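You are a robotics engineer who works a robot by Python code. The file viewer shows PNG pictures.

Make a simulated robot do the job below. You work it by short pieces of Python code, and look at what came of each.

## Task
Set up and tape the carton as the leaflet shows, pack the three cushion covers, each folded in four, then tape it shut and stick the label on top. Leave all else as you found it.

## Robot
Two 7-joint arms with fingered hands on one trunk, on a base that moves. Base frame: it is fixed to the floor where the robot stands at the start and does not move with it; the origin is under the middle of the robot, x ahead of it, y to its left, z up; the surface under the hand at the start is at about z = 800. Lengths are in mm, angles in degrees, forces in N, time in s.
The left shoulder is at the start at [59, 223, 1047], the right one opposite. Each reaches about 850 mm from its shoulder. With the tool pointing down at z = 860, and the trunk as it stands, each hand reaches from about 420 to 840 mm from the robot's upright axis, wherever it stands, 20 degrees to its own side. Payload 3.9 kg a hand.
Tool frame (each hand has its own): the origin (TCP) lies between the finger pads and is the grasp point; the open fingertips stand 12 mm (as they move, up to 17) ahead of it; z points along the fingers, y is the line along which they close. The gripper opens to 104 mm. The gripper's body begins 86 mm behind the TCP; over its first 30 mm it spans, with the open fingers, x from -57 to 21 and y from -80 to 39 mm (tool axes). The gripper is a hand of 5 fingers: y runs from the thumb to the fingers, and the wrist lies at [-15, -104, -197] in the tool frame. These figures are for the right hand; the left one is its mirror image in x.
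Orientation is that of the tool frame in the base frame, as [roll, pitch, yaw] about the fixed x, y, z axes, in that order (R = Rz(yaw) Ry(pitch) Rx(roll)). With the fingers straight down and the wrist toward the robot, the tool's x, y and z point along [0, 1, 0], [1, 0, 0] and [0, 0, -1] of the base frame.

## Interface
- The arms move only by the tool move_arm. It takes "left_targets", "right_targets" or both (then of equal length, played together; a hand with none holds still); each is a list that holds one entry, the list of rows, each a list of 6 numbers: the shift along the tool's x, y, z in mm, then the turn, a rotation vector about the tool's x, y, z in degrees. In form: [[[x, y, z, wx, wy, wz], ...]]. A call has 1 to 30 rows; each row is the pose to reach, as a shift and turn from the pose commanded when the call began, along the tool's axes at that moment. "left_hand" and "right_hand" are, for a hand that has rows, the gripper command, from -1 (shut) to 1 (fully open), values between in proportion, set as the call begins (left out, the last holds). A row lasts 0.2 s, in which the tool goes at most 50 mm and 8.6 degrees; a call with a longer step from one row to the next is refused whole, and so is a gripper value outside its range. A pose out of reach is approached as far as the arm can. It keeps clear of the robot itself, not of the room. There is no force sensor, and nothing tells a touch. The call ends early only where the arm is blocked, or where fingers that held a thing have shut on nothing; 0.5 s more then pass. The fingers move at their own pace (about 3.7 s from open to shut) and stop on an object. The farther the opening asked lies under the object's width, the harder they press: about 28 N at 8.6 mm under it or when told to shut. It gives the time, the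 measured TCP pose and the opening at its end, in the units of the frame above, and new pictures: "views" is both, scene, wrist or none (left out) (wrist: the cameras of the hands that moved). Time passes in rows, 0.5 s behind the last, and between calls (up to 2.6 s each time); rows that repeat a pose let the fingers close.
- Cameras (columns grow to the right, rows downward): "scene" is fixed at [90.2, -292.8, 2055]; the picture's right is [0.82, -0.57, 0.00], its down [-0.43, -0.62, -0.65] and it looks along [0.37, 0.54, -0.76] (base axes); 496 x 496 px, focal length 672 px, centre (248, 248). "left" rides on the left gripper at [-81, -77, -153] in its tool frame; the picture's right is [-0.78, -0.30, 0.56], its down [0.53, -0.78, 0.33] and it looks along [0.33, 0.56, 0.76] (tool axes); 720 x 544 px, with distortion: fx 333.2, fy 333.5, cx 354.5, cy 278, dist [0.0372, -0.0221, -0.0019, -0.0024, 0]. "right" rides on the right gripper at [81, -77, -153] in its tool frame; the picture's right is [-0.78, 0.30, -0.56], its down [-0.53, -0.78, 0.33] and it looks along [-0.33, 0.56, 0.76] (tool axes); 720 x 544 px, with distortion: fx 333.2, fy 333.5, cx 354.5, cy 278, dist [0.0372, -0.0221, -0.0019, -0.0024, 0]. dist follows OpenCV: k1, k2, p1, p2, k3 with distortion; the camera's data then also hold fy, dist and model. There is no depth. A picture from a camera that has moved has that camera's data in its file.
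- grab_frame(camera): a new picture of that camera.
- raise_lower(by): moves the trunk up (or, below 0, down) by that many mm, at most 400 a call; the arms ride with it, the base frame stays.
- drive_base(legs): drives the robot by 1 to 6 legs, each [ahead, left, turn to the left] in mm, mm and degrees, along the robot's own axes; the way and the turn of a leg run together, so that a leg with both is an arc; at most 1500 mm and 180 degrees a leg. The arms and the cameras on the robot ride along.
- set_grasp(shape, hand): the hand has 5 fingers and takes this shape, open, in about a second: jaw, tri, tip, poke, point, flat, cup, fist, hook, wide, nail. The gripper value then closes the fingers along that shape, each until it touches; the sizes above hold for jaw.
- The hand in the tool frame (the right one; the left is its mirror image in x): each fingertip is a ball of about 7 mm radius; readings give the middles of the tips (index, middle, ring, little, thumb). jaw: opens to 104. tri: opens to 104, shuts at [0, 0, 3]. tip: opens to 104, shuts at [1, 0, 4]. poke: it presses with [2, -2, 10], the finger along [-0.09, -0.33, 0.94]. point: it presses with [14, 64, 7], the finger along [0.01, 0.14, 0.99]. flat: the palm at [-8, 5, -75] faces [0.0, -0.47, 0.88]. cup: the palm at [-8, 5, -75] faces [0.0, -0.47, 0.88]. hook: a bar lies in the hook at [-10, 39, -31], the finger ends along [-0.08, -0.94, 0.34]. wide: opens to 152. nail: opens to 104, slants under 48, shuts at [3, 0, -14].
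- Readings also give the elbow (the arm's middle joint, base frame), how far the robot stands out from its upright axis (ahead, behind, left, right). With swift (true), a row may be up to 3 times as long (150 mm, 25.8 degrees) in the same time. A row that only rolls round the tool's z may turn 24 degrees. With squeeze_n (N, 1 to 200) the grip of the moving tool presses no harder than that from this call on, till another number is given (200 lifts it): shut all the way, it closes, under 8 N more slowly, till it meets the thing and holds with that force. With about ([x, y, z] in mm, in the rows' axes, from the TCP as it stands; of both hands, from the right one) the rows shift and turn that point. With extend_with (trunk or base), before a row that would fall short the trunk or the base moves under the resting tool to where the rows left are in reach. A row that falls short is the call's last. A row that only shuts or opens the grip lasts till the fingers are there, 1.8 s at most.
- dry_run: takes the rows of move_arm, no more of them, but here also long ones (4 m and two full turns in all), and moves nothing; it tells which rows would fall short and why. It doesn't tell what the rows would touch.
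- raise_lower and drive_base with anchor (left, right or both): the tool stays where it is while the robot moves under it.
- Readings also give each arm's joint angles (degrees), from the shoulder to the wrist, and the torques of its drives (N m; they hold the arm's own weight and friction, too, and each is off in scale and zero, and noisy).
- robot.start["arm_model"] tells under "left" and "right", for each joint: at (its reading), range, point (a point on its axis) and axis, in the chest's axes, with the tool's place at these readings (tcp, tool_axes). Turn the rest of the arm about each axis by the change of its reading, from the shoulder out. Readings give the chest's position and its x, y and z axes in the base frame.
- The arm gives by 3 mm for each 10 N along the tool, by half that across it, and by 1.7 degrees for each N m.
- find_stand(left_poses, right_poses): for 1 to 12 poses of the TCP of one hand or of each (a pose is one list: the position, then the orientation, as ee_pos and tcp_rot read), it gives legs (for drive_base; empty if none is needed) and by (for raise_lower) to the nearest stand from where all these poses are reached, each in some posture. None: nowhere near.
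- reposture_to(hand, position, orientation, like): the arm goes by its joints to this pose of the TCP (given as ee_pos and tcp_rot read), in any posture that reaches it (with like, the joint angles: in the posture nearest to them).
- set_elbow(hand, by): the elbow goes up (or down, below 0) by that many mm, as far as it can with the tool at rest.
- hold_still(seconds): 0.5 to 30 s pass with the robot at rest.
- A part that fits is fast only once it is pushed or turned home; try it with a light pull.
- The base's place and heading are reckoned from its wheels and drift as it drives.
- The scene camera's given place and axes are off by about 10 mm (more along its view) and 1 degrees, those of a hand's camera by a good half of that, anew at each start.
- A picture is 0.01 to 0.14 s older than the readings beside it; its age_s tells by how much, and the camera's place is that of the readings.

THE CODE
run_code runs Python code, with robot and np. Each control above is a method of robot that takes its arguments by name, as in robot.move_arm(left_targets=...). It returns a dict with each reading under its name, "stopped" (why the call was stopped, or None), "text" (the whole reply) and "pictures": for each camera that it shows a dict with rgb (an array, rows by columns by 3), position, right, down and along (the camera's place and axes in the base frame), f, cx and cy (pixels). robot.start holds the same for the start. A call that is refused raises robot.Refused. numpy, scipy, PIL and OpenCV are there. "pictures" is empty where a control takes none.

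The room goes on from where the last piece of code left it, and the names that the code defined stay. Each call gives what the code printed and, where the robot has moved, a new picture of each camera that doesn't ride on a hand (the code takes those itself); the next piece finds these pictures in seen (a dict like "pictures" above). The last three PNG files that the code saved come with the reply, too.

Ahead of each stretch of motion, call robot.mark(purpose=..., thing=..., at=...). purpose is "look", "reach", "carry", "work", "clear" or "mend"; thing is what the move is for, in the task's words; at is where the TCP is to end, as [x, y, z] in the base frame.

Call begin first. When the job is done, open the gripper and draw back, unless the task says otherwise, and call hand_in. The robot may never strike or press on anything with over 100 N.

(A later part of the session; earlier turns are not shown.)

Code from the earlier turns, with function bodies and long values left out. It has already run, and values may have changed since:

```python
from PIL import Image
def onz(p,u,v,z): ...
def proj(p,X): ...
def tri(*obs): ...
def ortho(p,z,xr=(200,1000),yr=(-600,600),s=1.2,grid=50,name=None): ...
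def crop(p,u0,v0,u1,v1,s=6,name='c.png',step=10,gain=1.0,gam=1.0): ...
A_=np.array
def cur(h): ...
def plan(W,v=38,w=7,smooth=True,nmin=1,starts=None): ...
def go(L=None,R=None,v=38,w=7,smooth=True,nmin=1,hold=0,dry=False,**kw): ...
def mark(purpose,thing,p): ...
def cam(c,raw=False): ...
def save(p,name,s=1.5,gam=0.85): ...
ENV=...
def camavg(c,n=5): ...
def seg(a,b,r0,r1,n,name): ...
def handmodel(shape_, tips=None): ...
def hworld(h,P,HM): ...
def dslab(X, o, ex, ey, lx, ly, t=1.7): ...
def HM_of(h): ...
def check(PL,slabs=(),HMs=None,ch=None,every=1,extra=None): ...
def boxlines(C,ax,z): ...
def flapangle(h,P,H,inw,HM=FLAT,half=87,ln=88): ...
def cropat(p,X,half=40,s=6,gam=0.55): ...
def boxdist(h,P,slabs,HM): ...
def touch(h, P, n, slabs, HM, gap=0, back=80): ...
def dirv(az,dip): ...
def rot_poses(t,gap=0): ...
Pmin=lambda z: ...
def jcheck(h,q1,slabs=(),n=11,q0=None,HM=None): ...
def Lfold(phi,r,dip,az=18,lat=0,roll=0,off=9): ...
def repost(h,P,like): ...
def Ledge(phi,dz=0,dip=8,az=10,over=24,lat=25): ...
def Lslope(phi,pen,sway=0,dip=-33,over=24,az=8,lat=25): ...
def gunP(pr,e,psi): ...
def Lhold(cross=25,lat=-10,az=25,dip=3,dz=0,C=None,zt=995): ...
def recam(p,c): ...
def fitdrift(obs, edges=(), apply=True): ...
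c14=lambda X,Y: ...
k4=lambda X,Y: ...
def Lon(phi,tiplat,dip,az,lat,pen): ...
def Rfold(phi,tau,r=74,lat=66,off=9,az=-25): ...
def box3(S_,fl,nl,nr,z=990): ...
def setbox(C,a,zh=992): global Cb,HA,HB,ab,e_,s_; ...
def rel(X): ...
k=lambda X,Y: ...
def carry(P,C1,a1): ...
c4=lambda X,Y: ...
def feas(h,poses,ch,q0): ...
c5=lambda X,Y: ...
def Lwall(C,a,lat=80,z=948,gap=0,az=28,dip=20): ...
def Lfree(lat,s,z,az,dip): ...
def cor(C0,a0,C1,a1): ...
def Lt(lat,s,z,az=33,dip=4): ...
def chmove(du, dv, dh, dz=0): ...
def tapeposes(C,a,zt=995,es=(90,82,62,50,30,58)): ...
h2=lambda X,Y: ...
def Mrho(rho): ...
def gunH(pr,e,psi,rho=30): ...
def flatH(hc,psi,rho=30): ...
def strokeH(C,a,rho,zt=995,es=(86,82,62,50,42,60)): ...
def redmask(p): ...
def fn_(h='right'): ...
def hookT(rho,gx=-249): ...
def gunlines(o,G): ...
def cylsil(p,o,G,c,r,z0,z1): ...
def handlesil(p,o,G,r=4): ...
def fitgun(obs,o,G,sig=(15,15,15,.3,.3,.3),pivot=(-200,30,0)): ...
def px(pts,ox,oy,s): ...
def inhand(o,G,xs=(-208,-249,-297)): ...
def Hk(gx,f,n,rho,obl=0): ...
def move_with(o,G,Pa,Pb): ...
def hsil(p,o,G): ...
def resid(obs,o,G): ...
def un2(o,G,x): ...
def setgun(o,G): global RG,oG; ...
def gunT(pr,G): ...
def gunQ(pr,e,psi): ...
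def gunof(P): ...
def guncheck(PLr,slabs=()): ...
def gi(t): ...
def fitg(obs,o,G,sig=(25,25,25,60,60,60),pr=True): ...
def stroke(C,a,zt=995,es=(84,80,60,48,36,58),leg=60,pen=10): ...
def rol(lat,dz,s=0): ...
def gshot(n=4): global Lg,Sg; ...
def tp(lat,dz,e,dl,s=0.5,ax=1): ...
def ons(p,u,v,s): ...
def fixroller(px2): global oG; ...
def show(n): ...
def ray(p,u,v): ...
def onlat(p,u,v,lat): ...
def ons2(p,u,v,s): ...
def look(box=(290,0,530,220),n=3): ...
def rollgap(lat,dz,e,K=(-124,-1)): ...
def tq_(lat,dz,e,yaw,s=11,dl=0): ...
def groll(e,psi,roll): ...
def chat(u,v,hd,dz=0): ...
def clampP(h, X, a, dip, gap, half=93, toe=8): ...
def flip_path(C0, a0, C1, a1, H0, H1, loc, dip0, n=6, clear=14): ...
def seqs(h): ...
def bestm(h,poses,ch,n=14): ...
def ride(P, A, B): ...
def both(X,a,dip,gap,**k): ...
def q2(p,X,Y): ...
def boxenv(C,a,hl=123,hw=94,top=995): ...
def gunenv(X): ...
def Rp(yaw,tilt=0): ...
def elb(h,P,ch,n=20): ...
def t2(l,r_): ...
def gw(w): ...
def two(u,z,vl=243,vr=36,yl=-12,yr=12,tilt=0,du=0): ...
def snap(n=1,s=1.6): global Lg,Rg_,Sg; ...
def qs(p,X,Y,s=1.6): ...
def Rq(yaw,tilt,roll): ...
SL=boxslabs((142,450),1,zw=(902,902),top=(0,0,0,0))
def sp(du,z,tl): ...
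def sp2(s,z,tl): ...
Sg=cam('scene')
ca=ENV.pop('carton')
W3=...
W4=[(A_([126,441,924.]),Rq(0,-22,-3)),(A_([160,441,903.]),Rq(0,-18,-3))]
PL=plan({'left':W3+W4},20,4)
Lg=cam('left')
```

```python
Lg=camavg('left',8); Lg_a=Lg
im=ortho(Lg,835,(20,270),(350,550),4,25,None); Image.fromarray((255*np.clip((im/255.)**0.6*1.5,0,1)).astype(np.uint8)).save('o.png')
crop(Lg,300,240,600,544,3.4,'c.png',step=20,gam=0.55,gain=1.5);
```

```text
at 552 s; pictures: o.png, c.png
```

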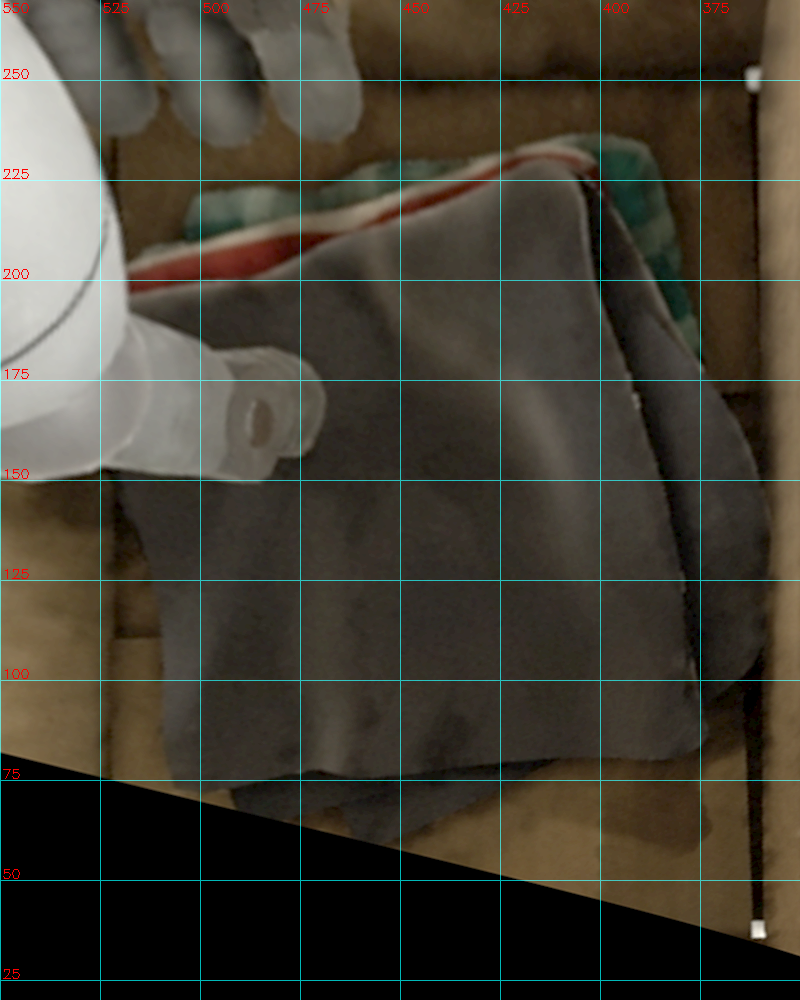

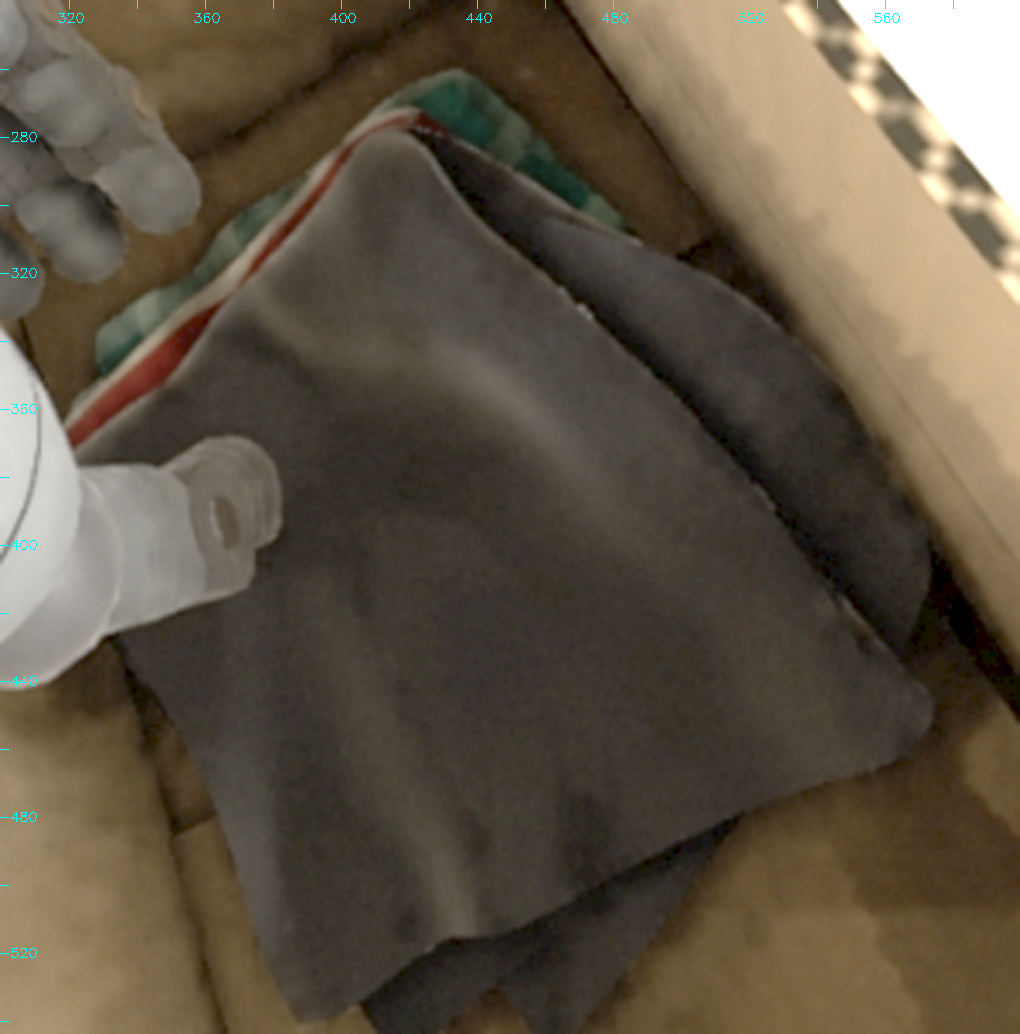

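```python
Sg=camavg('scene',8); crop(Sg,130,280,240,380,9,'c.png',gam=0.5,gain=1.6)
ca=ENV.pop('carton')
HMn=handmodel('jaw',[[5.6,14,3.8],[-11.1,14,3.7],[-27.8,14,-0.5],[-41.7,16,-12.4],[-0.5,-15,3.1]])
for P in [(A_([90,464,842.]),Rq(0,-20,-5)),(A_([84,440,842.]),Rq(6,-20,-5)),(A_([90,464,842.]),Rq(0,-24,-5)),(A_([84,440,842.]),Rq(6,-24,-5))]:
    X=hworld('left',P,HMn)
    print(P[0],[ (round(float((dslab(X,*s)-HMn[2]).min())),HMn[0][int((dslab(X,*s)-HMn[2]).argmin())]) for s in SL])
    check({'left':[P]},SL,{'left':HMn}); print([(P[0]+P[1]@t).round() for t in ([-5.6,14,3.8],[11,14,3.7],[27.8,14,-.5],[0,-15,3])])
ENV['carton']=ca
```

```text
[ 90. 464. 842.] [(26, 'thumb'), (21, 'neck'), (107, 'fing'), (108, 'fing'), (14, 'fing'), (7, 'palm'), (89, 'fing'), (24, 'cam')]
left n 1 ikerr 0 marg 26 q [ 76.  81. -98. 118.  66. -55.  47.] {'table': (25, 'fing', 0), 'leg': (55, 'fing', 0), 'box': (7, 'palm', 0)}
[array([102., 458., 834.]), array([102., 475., 833.]), array([102., 492., 835.]), array([ 75., 464., 844.])]
[ 84. 440. 842.] [(20, 'thumb'), (12, 'neck'), (115, 'fing'), (116, 'palm'), (33, 'fing'), (32, 'palm'), (66, 'fing'), (9, 'cam')]
left n 1 ikerr 0 marg 22 q [ 75.  79. -98. 122.  61. -58.  60.] {'table': (25, 'fing', 0), 'leg': (63, 'fing', 0), 'box': (8, 'cam', 0)}
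[array([ 97., 435., 834.]), array([ 94., 452., 833.]), array([ 94., 469., 835.]), array([ 69., 438., 844.])]
[ 90. 464. 842.] [(31, 'thumb'), (31, 'thumb'), (104, 'palm'), (104, 'palm'), (14, 'fing'), (8, 'palm'), (89, 'fing'), (24, 'cam')]
left n 1 ikerr 0 marg 29 q [ 77.  79. -98. 115.  71. -58.  44.] {'table': (24, 'fing', 0), 'leg': (54, 'fing', 0), 'box': (7, 'palm', 0)}
[array([101., 458., 833.]), array([101., 475., 832.]), array([102., 492., 835.]), array([ 75., 464., 845.])]
[ 84. 440. 842.] [(24, 'thumb'), (23, 'neck'), (111, 'palm'), (111, 'palm'), (33, 'fing'), (31, 'palm'), (66, 'fing'), (10, 'cam')]
left n 1 ikerr 0 marg 25 q [ 76.  77. -98. 119.  66. -61.  57.] {'table': (24, 'fing', 0), 'leg': (62, 'fing', 0), 'box': (9, 'cam', 0)}
[array([ 96., 435., 833.]), array([ 94., 452., 832.]), array([ 93., 469., 835.]), array([ 69., 438., 845.])]
at 552 s; pictures: c.png
```

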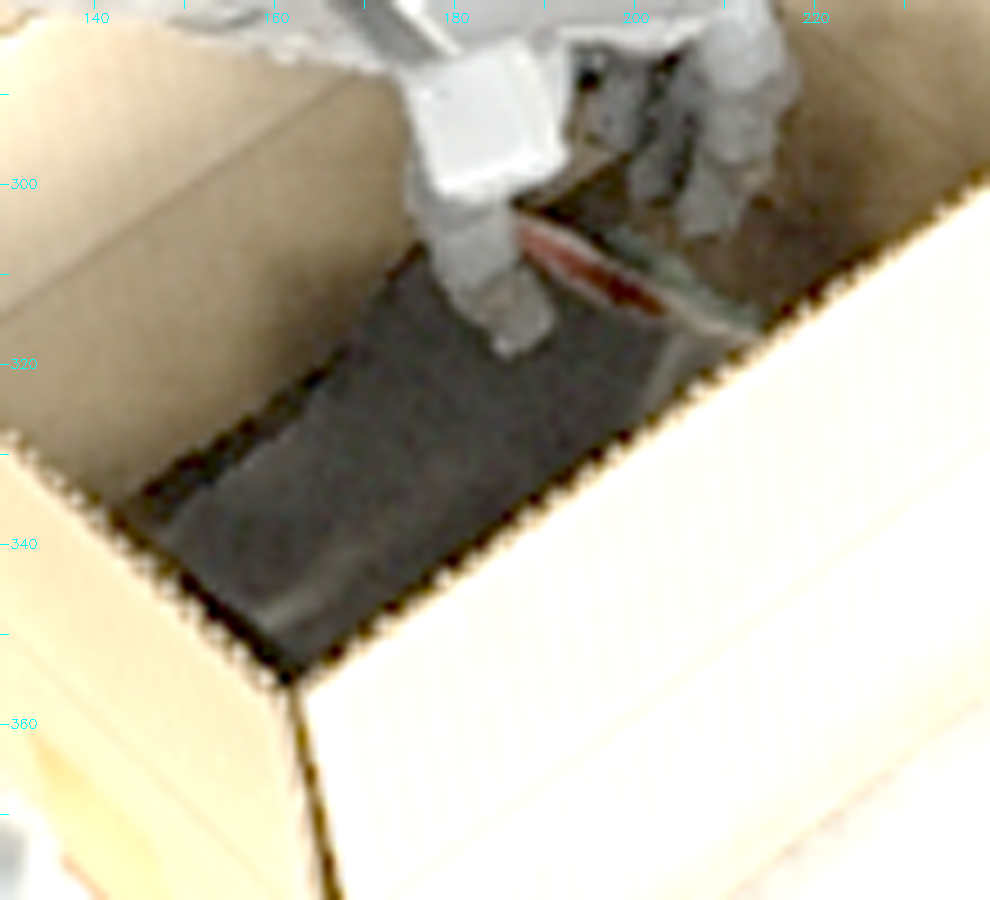

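```python
mark('mend','grey cushion cover: straighten the upper half',[90,462,842])
go(L=[(A_([135,452,905.]),Rq(0,-14,-5)),(A_([94,461,878.]),Rq(0,-23,-5))],v=16,w=4,lh=gw(14))
Lg=camavg('left',8); Lg_b=Lg
crop(Lg,280,200,600,544,3,'c.png',step=20,gam=0.55,gain=1.5);
im=ortho(Lg,830,(20,270),(350,550),4,25,None); Image.fromarray((255*np.clip((im/255.)**0.6*1.5,0,1)).astype(np.uint8)).save('o.png')
```

```text
L p [ 93.3 461.2 877.4] dp [-0.7  0.2 -0.6] dr [-0.2  0.  -0.1] w 12.7 q [ 79.  80. -94. 118.  74. -63.  44.] tq [ 7.9  1.8  6.5  0.7 -0.1  0.3 -0.1]
at 554 s; pictures: scene, c.png, o.png
```

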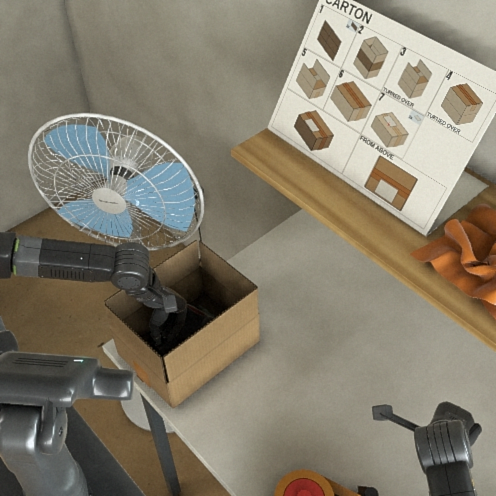

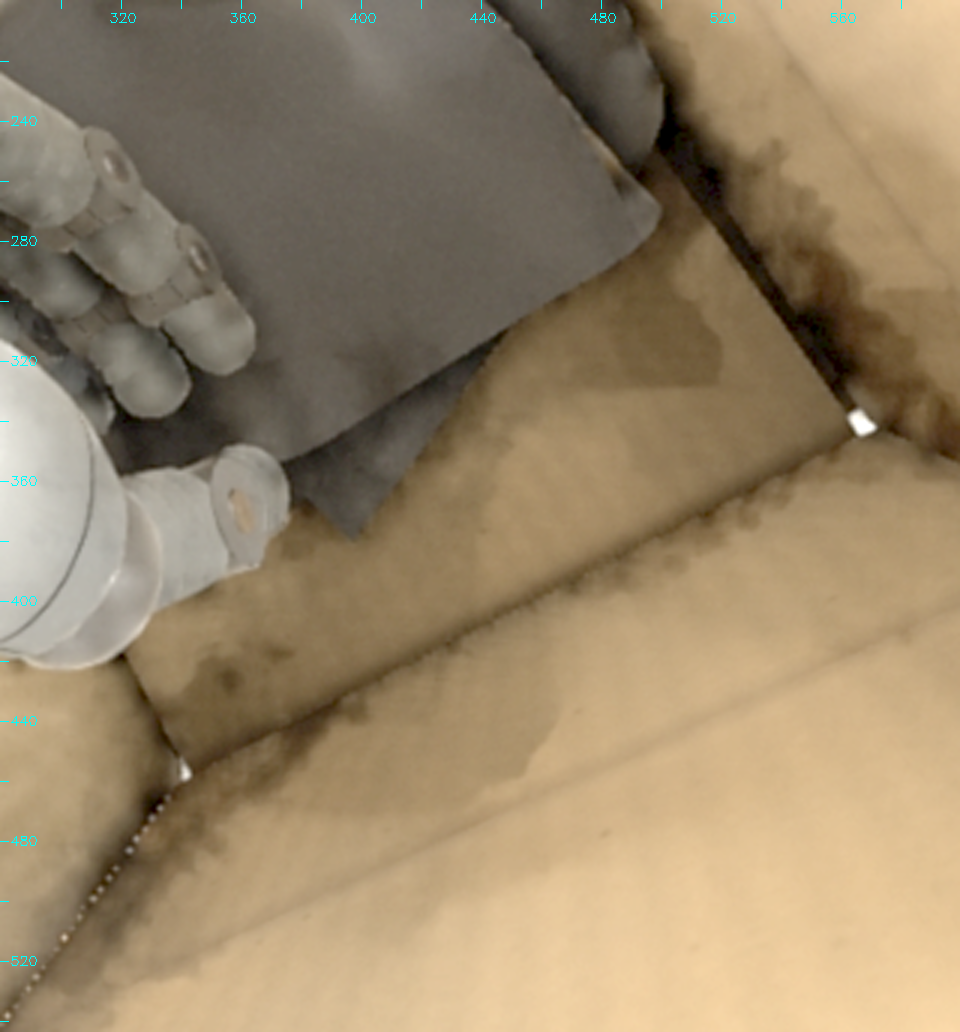

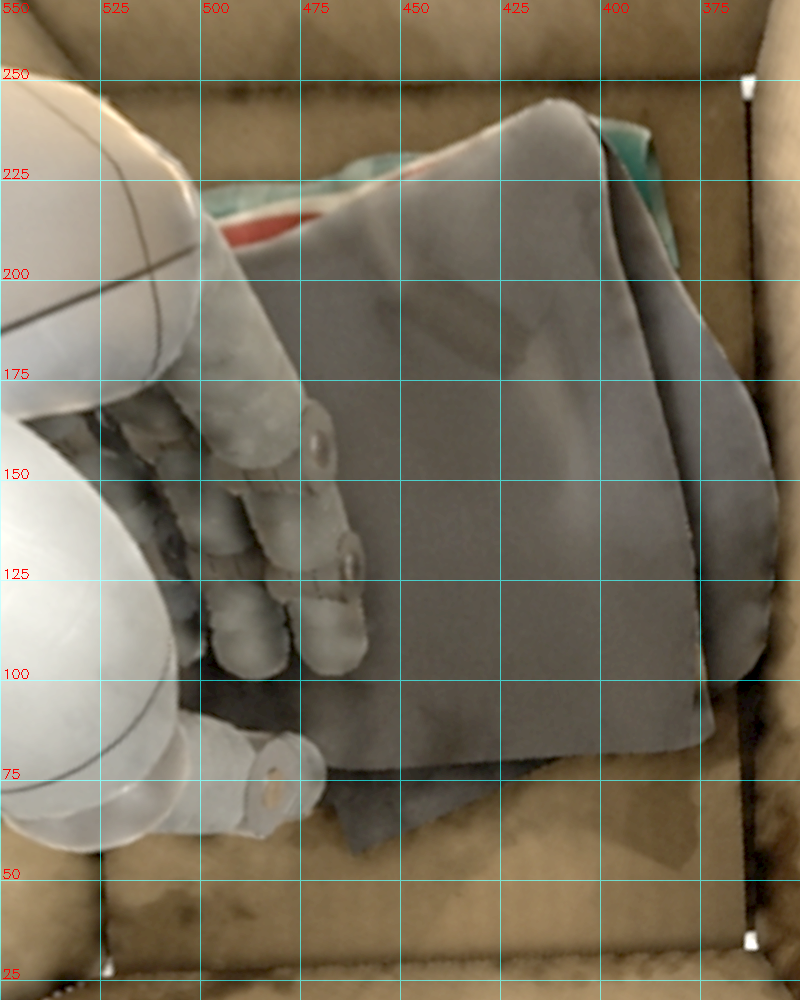

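```python
def fromortho(p,z,X,Y,u1=270,v1=550,s=4):
    W=A_([[u1-Y/s,v1-X/s,z]]); uv=proj(p,W)[0]; return (p,uv[0],uv[1])
print('top right corner',tri(fromortho(Lg_a,835,703,745),fromortho(Lg_b,830,710,738)))
print('ridge right',tri(fromortho(Lg_a,835,545,165),fromortho(Lg_b,830,558,100)))
print('notch',tri(fromortho(Lg_a,835,340,808),fromortho(Lg_b,830,338,800)))
print('edge wrinkle',tri(fromortho(Lg_a,835,328,772),fromortho(Lg_b,830,325,768)))
print('ridge wrinkle',tri(fromortho(Lg_a,835,375,228),fromortho(Lg_b,830,362,195)))
print('Bp corner',onz(*fromortho(Lg_b,830,357,856),812).round())
```

```text
top right corner (array([ 85.5, 374.4, 848.9]), [0.1, 0.1])
ridge right (array([206.9, 406.5, 882.4]), [0.2, 0.2])
notch (array([ 72. , 456.8, 857.3]), [0.1, 0.1])
edge wrinkle (array([ 78.7, 463.2, 847.1]), [0.2, 0.2])
ridge wrinkle (array([205.2, 450.8, 855.3]), [1.2, 1.2])
Bp corner [ 54. 466. 812.]
at 554 s; pictures: none, as the robot has not moved
```

```python
go(L=[(A_([93,464,858.]),Rq(0,-23,-5)),(A_([92,464,846.]),Rq(0,-23,-5))],v=10,w=4)
Lg=cam('left'); crop(Lg,280,160,640,520,2.6,'c0.png',step=20,gam=0.55,gain=1.4);
go(L=(A_([86,441,846.]),Rq(5,-24,-5)),v=6,w=4)
Lg=cam('left'); crop(Lg,280,160,640,520,2.6,'c1.png',step=20,gam=0.55,gain=1.4);
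go(L=[(A_([92,441,875.]),Rq(4,-22,-5)),(A_([118,441,905.]),Rq(2,-14,-6))],v=14,w=4)
Lg=camavg('left',6); Lg_c=Lg
im=ortho(Lg,840,(20,270),(350,550),4,25,None); Image.fromarray((255*np.clip((im/255.)**0.6*1.5,0,1)).astype(np.uint8)).save('o.png')
```

```text
L p [ 92.1 463.5 845.4] dp [ 0.1 -0.5 -0.6] dr [-0.2  0.  -0.1] w 12.7 q [ 76.  79. -96. 116.  70. -59.  45.] tq [ 7.8  3.4  5.9  1.5 -0.2  0.4  0. ]
L p [ 86.7 441.1 845.7] dp [ 0.7  0.1 -0.3] dr [-0.  -0.1 -0.1] w 13.2 q [  79.   77. -100.  120.   67.  -61.   56.] tq [ 8.   2.9  6.4  1.4 -0.3  0.4  0. ]
L p [117.6 441.2 905.1] dp [-0.4  0.2  0.1] dr [ 0.   0.2 -0.2] w 13.2 q [ 83.  80. -94. 123.  67. -61.  53.] tq [ 7.8  2.1  6.4  1.  -0.4  0.5  0. ]
at 558 s; pictures: scene, c0.png, c1.png, o.png
```

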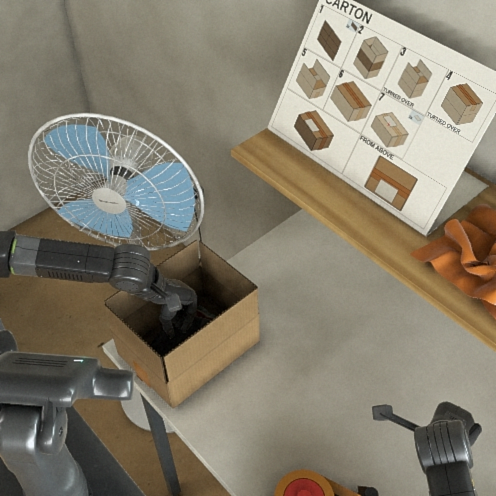

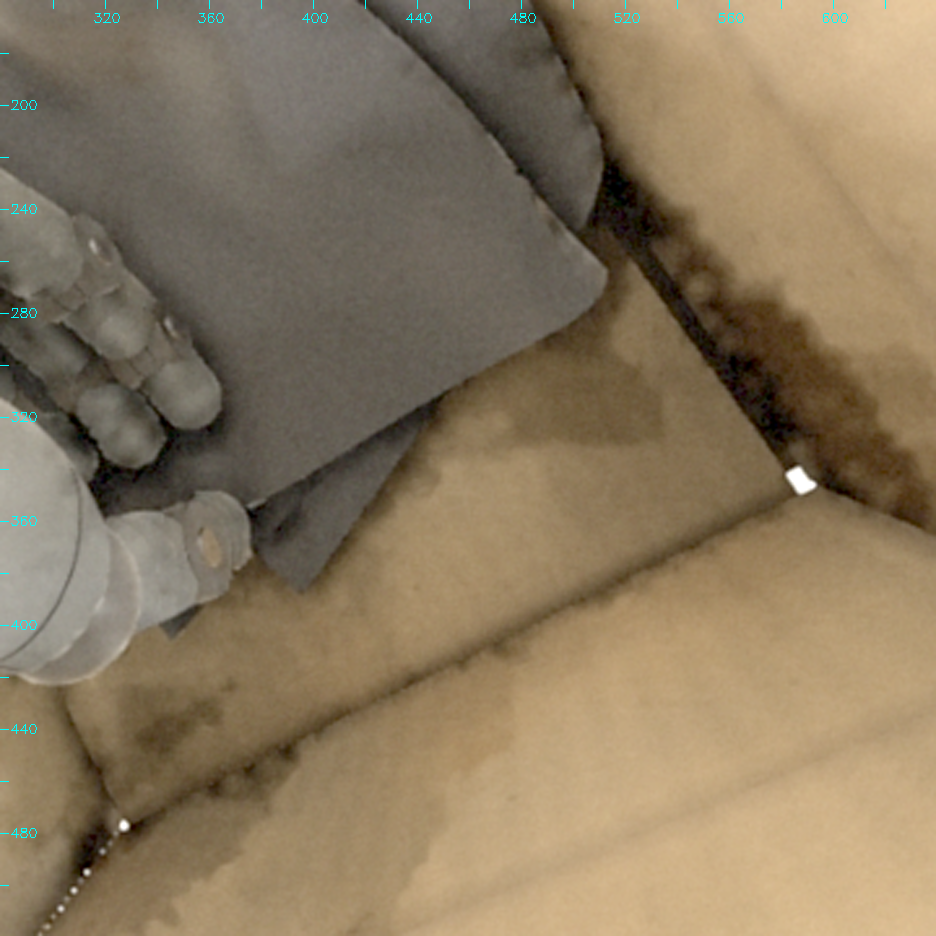

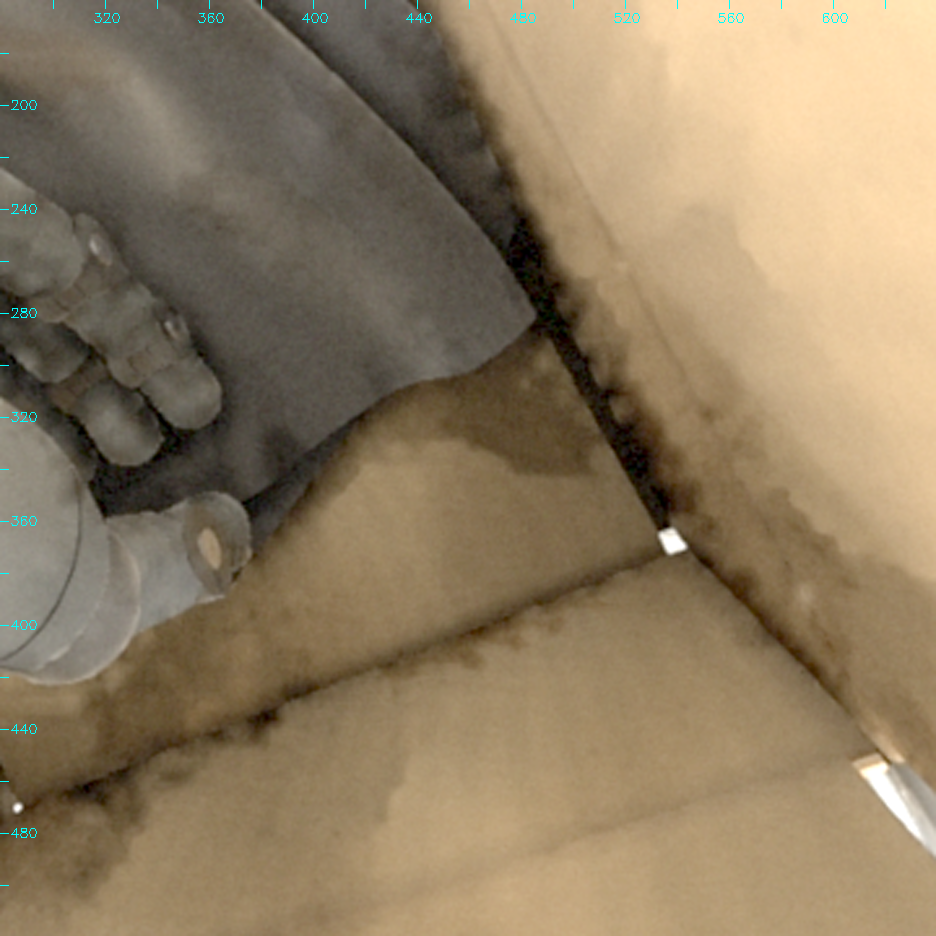

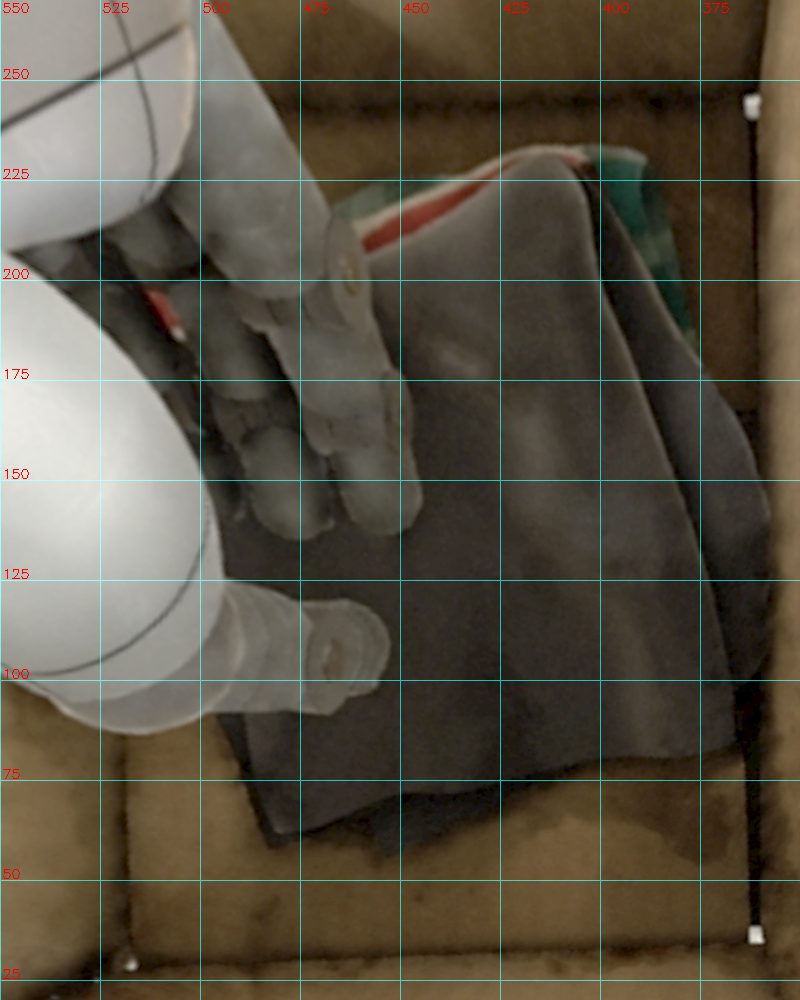

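```python
import linecache
fn=Lt.__code__.co_filename; print(fn)
import re
pat=re.sub(r'\d+','{}',fn)
ks=[k for k in linecache.cache if re.fullmatch(re.escape(re.sub(r'\d+','@',fn)).replace('@',r'\d+'),k)]
print(len(ks),ks[:3],ks[-3:])
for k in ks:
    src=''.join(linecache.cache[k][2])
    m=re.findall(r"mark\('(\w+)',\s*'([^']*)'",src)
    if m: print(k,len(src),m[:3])
```

```text
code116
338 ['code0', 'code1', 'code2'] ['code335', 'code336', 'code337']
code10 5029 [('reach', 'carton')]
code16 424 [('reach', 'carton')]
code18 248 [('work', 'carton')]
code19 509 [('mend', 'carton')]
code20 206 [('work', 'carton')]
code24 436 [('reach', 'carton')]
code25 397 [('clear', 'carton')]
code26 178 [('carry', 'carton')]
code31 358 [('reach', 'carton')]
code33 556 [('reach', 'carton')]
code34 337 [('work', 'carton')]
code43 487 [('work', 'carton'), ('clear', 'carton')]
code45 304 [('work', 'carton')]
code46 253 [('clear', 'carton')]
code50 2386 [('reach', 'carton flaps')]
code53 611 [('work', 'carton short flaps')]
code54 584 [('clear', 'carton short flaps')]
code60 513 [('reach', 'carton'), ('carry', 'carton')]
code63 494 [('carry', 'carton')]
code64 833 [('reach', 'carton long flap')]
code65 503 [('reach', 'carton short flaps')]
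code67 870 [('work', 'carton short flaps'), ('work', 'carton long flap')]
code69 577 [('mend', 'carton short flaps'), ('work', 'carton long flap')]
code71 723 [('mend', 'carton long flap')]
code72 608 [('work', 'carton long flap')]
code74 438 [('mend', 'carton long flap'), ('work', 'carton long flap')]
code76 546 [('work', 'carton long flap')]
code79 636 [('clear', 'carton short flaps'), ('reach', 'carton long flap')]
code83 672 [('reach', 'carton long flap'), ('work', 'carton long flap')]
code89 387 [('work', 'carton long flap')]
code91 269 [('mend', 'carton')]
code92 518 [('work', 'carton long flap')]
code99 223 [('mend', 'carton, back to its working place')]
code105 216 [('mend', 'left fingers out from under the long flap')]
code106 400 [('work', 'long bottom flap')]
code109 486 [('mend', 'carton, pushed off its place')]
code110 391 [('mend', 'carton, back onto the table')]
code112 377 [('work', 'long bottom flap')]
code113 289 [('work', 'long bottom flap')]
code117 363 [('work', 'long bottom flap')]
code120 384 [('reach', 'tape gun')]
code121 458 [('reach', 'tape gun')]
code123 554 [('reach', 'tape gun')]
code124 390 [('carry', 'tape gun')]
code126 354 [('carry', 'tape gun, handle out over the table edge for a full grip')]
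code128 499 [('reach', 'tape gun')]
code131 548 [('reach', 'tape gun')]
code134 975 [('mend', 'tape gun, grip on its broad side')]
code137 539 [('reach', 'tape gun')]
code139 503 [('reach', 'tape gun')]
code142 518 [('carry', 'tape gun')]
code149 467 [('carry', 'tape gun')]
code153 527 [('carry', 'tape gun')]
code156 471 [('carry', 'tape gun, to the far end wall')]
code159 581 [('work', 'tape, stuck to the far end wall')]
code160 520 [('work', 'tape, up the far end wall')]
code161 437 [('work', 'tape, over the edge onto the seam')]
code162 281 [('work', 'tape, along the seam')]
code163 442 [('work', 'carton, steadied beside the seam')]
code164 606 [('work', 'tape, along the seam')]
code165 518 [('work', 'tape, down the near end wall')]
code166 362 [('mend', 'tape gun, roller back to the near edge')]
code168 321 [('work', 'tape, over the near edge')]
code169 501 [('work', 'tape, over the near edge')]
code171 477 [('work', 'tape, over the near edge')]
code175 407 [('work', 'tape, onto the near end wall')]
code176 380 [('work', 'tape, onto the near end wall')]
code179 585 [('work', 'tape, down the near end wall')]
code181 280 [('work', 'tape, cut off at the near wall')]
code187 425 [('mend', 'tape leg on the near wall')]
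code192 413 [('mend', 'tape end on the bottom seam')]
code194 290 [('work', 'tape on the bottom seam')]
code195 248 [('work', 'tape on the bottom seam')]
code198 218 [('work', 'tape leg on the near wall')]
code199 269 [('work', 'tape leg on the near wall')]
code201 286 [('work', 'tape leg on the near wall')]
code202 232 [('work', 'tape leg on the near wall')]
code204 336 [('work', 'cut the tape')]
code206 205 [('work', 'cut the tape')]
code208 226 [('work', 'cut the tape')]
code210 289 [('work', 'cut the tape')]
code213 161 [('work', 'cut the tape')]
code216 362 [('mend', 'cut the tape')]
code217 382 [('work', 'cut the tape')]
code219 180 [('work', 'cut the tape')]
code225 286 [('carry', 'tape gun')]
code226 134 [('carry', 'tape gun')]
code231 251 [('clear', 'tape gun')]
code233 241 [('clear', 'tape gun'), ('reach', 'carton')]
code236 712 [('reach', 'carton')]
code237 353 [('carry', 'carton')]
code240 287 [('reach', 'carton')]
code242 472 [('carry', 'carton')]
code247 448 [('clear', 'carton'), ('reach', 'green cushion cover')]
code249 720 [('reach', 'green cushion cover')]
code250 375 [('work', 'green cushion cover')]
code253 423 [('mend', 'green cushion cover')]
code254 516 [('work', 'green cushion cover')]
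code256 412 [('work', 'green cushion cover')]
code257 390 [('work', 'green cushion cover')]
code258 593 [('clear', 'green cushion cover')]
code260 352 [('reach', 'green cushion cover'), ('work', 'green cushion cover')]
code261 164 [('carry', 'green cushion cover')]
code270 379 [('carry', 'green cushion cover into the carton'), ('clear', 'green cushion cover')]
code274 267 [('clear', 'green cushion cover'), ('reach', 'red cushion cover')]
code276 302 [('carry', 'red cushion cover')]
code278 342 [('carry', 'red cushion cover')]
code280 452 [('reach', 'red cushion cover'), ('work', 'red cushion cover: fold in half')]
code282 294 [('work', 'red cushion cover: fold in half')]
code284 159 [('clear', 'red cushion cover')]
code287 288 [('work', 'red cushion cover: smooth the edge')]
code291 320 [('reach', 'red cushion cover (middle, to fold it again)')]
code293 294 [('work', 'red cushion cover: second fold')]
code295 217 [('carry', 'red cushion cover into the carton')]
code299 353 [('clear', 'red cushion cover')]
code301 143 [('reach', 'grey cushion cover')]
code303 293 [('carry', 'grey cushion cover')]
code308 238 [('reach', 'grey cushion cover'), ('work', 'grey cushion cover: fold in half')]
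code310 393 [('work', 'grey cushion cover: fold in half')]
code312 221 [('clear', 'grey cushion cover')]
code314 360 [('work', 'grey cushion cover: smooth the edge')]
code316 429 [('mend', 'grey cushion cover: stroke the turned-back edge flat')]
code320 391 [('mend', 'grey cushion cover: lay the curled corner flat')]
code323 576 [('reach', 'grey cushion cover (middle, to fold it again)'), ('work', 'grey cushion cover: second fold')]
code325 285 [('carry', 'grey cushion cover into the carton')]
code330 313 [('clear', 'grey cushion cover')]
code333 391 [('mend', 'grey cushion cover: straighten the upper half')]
at 558 s; pictures: none, as the robot has not moved
```

```python
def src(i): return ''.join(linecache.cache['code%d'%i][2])
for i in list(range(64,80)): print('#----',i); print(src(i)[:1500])
```

```text
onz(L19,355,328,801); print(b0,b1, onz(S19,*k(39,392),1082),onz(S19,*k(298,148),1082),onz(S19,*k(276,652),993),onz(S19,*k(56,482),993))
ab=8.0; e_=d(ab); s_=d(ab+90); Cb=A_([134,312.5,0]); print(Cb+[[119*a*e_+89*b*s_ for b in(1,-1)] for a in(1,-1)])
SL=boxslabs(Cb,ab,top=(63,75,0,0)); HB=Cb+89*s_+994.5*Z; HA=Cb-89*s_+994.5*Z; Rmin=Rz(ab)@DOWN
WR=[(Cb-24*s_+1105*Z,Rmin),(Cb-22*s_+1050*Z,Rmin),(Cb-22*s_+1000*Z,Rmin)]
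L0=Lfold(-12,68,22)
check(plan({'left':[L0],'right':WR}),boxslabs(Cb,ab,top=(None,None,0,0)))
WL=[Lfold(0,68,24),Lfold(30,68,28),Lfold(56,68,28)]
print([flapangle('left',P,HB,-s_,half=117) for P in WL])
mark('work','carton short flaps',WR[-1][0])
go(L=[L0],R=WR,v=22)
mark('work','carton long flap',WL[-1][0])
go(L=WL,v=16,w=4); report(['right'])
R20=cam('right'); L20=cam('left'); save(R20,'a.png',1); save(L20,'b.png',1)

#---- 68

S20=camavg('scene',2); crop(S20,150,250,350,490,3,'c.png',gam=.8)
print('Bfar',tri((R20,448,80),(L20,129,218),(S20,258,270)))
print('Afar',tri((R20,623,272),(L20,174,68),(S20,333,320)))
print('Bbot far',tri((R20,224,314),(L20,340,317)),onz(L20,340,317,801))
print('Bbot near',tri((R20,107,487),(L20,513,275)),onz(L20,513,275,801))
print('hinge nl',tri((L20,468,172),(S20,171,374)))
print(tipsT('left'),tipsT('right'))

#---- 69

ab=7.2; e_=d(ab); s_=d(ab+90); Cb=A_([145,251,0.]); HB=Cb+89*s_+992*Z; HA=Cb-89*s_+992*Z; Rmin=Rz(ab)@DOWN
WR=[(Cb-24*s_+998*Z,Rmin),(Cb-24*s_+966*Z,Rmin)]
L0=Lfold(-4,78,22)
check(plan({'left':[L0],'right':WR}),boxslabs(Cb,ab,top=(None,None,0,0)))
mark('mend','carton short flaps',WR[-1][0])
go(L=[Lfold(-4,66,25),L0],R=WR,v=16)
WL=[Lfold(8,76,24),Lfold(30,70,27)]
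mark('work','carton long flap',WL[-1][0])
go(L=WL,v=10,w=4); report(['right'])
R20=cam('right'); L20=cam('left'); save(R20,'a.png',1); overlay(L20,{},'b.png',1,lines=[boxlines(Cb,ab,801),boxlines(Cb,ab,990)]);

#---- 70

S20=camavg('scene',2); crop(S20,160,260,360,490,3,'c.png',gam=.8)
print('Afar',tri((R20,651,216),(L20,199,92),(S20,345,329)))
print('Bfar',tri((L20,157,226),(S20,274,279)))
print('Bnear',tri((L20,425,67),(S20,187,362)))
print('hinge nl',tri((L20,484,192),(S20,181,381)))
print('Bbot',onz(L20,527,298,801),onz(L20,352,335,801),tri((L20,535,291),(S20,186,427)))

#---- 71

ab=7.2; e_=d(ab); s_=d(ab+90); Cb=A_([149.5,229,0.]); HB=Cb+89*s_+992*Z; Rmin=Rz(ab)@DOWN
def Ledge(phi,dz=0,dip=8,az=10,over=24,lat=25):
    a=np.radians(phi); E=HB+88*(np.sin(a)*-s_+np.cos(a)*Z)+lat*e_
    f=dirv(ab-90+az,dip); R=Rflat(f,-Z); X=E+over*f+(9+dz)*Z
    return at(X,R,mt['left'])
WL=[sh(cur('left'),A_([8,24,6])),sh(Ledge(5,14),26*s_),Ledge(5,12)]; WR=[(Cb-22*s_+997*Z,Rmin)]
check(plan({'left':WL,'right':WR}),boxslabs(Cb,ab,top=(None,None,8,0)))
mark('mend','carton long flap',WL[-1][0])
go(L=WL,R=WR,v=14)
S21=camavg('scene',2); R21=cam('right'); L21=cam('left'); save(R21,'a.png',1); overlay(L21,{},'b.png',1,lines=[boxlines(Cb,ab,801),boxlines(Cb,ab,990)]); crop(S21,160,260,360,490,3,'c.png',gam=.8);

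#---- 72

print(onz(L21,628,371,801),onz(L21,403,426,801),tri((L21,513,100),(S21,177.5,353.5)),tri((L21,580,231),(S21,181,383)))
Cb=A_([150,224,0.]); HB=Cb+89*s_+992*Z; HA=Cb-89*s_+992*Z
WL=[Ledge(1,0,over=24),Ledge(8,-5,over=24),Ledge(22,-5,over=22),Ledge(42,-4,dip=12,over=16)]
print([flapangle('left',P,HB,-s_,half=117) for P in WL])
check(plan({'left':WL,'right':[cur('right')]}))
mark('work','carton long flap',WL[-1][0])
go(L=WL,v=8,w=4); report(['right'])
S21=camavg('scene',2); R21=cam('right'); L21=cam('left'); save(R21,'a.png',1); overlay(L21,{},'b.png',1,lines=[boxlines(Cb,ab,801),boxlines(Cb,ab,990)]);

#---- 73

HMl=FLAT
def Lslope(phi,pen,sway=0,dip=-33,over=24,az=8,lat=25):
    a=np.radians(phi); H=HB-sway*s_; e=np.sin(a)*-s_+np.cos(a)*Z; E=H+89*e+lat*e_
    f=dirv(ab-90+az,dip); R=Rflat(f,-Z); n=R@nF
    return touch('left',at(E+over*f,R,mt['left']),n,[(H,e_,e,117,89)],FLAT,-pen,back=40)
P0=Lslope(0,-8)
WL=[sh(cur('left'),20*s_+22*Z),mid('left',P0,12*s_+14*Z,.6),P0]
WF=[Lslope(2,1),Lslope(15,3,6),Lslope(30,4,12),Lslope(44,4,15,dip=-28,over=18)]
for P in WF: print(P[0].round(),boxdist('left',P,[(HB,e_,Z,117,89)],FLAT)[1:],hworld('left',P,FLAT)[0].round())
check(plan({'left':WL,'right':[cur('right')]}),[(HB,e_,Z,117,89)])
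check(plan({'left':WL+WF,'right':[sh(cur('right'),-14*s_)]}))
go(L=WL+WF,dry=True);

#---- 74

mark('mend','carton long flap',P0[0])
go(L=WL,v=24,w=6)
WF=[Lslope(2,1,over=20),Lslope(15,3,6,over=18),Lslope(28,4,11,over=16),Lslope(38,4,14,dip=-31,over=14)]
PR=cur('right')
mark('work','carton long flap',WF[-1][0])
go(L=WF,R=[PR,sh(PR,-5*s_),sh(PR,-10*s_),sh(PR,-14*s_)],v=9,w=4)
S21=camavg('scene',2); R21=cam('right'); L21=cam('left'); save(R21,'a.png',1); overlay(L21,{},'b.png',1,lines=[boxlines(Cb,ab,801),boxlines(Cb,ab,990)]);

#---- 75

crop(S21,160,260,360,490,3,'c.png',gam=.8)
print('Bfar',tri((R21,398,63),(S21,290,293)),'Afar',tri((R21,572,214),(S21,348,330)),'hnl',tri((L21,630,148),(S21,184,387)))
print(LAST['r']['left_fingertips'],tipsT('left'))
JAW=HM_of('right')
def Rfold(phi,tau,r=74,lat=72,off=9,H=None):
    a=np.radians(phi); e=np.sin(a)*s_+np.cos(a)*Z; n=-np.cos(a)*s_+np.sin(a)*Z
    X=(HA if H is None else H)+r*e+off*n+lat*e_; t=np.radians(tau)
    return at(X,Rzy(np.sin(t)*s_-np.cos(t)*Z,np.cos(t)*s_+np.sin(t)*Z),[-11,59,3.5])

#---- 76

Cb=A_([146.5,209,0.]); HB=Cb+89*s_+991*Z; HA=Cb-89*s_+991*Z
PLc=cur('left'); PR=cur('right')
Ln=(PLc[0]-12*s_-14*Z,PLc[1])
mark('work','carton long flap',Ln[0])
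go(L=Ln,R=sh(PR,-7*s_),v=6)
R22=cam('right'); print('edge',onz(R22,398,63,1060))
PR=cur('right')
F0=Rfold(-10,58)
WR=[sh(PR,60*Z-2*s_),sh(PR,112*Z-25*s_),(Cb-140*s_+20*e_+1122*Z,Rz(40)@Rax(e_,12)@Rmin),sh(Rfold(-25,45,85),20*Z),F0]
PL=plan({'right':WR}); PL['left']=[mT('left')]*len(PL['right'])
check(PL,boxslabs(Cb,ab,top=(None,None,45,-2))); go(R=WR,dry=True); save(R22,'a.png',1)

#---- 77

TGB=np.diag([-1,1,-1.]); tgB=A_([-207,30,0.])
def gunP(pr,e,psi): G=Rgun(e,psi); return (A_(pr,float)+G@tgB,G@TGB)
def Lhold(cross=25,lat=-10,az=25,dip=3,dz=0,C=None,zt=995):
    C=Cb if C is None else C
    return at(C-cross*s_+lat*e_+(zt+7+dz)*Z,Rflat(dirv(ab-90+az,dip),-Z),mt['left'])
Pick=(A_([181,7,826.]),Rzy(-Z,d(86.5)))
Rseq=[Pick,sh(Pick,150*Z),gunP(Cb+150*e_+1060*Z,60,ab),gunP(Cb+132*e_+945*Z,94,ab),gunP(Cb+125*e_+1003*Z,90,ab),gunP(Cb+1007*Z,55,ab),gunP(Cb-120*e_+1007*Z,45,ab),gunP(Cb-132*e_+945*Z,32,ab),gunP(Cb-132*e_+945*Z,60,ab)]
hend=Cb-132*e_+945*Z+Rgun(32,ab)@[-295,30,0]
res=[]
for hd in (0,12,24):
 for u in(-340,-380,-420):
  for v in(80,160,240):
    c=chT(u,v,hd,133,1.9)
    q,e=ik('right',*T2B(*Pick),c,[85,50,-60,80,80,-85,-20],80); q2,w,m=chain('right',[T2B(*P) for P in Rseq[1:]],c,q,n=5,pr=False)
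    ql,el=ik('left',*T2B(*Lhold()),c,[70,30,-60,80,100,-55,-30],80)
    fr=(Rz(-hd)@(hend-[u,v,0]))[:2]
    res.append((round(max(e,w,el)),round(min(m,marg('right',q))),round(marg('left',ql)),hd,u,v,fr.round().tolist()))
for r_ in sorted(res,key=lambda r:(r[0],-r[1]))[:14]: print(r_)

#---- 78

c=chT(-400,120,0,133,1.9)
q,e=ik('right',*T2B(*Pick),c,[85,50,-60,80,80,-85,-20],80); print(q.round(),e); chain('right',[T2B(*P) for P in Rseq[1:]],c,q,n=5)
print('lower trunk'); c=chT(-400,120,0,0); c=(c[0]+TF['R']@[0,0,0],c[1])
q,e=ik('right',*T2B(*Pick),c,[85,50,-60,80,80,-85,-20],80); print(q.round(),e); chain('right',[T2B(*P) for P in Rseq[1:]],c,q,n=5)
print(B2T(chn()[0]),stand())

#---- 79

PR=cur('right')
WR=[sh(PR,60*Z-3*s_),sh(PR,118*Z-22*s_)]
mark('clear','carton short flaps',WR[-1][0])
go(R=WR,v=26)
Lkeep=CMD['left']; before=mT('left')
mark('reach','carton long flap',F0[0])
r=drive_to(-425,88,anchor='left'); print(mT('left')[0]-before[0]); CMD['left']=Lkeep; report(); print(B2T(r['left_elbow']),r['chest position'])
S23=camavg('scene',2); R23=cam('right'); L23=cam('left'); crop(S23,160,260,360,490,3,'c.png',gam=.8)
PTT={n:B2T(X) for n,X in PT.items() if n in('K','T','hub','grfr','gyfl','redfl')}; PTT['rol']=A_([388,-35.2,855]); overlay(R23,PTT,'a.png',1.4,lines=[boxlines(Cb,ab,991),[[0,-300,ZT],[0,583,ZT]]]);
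at 558 s; pictures: none, as the robot has not moved
```

```python
Lg=Lg_c
print('floor corners',onz(*fromortho(Lg,840,752,107),804).round(1),onz(*fromortho(Lg,840,755,935),804).round(1),onz(*fromortho(Lg,840,130,963),804).round(1))
HM80=handmodel('jaw',[[5.8,47,3.4],[-11.1,47,3.8],[-27.8,47,-0.3],[-42,47,-15],[-0.2,-47.5,2.6]])
for rl in (-8,-12,-15):
    P=(A_([142,380,900.]),Rq(3,0,rl)); X=hworld('left',P,HM80); m=X[:,1]-HM80[2]; idx=[i for i in np.argsort(m) if X[i,2]-HM80[2][i]<994][:6]
    print(rl,[(HM80[0][i],X[i].round().tolist(),round(m[i])) for i in idx], 'cam',X[3].round(),'low',(X[:,2]-HM80[2]).min().round())
```

```text
floor corners [267.3 359.9 804. ] [ 28.6 359.  804. ] [ 20.5 539.2 804. ]
-8 [('fing', [189.0, 376.0, 897.0], 369), ('thumb', [95.0, 377.0, 897.0], 370), ('thumb', [91.0, 385.0, 951.0], 371), ('fing', [193.0, 378.0, 912.0], 371), ('thumb', [94.0, 379.0, 911.0], 371), ('thumb', [96.0, 386.0, 967.0], 371)] cam [  68.  318. 1068.] low 888.0
-12 [('fing', [189.0, 376.0, 898.0], 369), ('thumb', [95.0, 377.0, 897.0], 370), ('fing', [193.0, 379.0, 912.0], 372), ('thumb', [94.0, 380.0, 911.0], 372), ('thumb', [93.0, 383.0, 924.0], 373), ('thumb', [91.0, 388.0, 951.0], 374)] cam [  68.  330. 1071.] low 887.0
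-15 [('fing', [189.0, 376.0, 898.0], 369), ('thumb', [95.0, 377.0, 897.0], 370), ('thumb', [94.0, 380.0, 911.0], 372), ('fing', [193.0, 380.0, 912.0], 372), ('thumb', [93.0, 384.0, 924.0], 374), ('fing', [196.0, 384.0, 926.0], 376)] cam [  67.  339. 1074.] low 886.0
at 558 s; pictures: none, as the robot has not moved
```

```python
Rd=Rq(3,0,-11)
ca=ENV.pop('carton')
Wd=[(A_([134,410,904.]),Rq(3,-5,-9)),(A_([144,378,901.]),Rd)]
PL=plan({'left':Wd+[(A_([152,168,901.]),Rd)],'right':[cur('right')]*3},20,4); check(PL,HMs={'left':HM80})
mark('carry','carton, to the middle of the table',[152,168,901])
go(L=Wd,v=8,w=3,lh=gw(80))
go(L=[(A_([144,366,901.]),Rd),(A_([148,270,901.]),Rq(2.5,0,-11)),(A_([152,168,901.]),Rq(2,0,-11))],v=16,w=3)
snap(); save(Lg,'l.png',1.6,0.6)
```

```text
left n 16 ikerr 0 marg 13 q [ 73.  35. -90. 125.  33. -83.  99.] {'table': (82, 'fing', 0), 'gun': (82, 'thumb', 15)}
right n 16 ikerr 0 marg 44 q [ 74.  48. -76. 100.  57. -62.  38.] {'shelf': (106, 'palm', 0), 'disp': (61, 'thumb', 0), 'gun': (103, 'thumb', 0)}
hands 133 15
L p [144.1 378.2 901.2] dp [0.1 0.2 0.2] dr [-0.1  0.2  0. ] w 84.2 q [ 76.  76. -94. 130.  42. -54.  77.] tq [ 7.9  2.2  6.8  1.7 -0.7  0.3 -0. ]
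L p [152.3 168.6 901.5] dp [0.3 0.6 0.5] dr [-0.1 -0.3  0. ] w 80.7 q [ 76.  36. -94. 125.  34. -80. 101.] tq [12.5  0.6  6.5  1.6 -0.8  0.  -0.1]
at 565 s; pictures: scene, r.png, s.png, l.png
```

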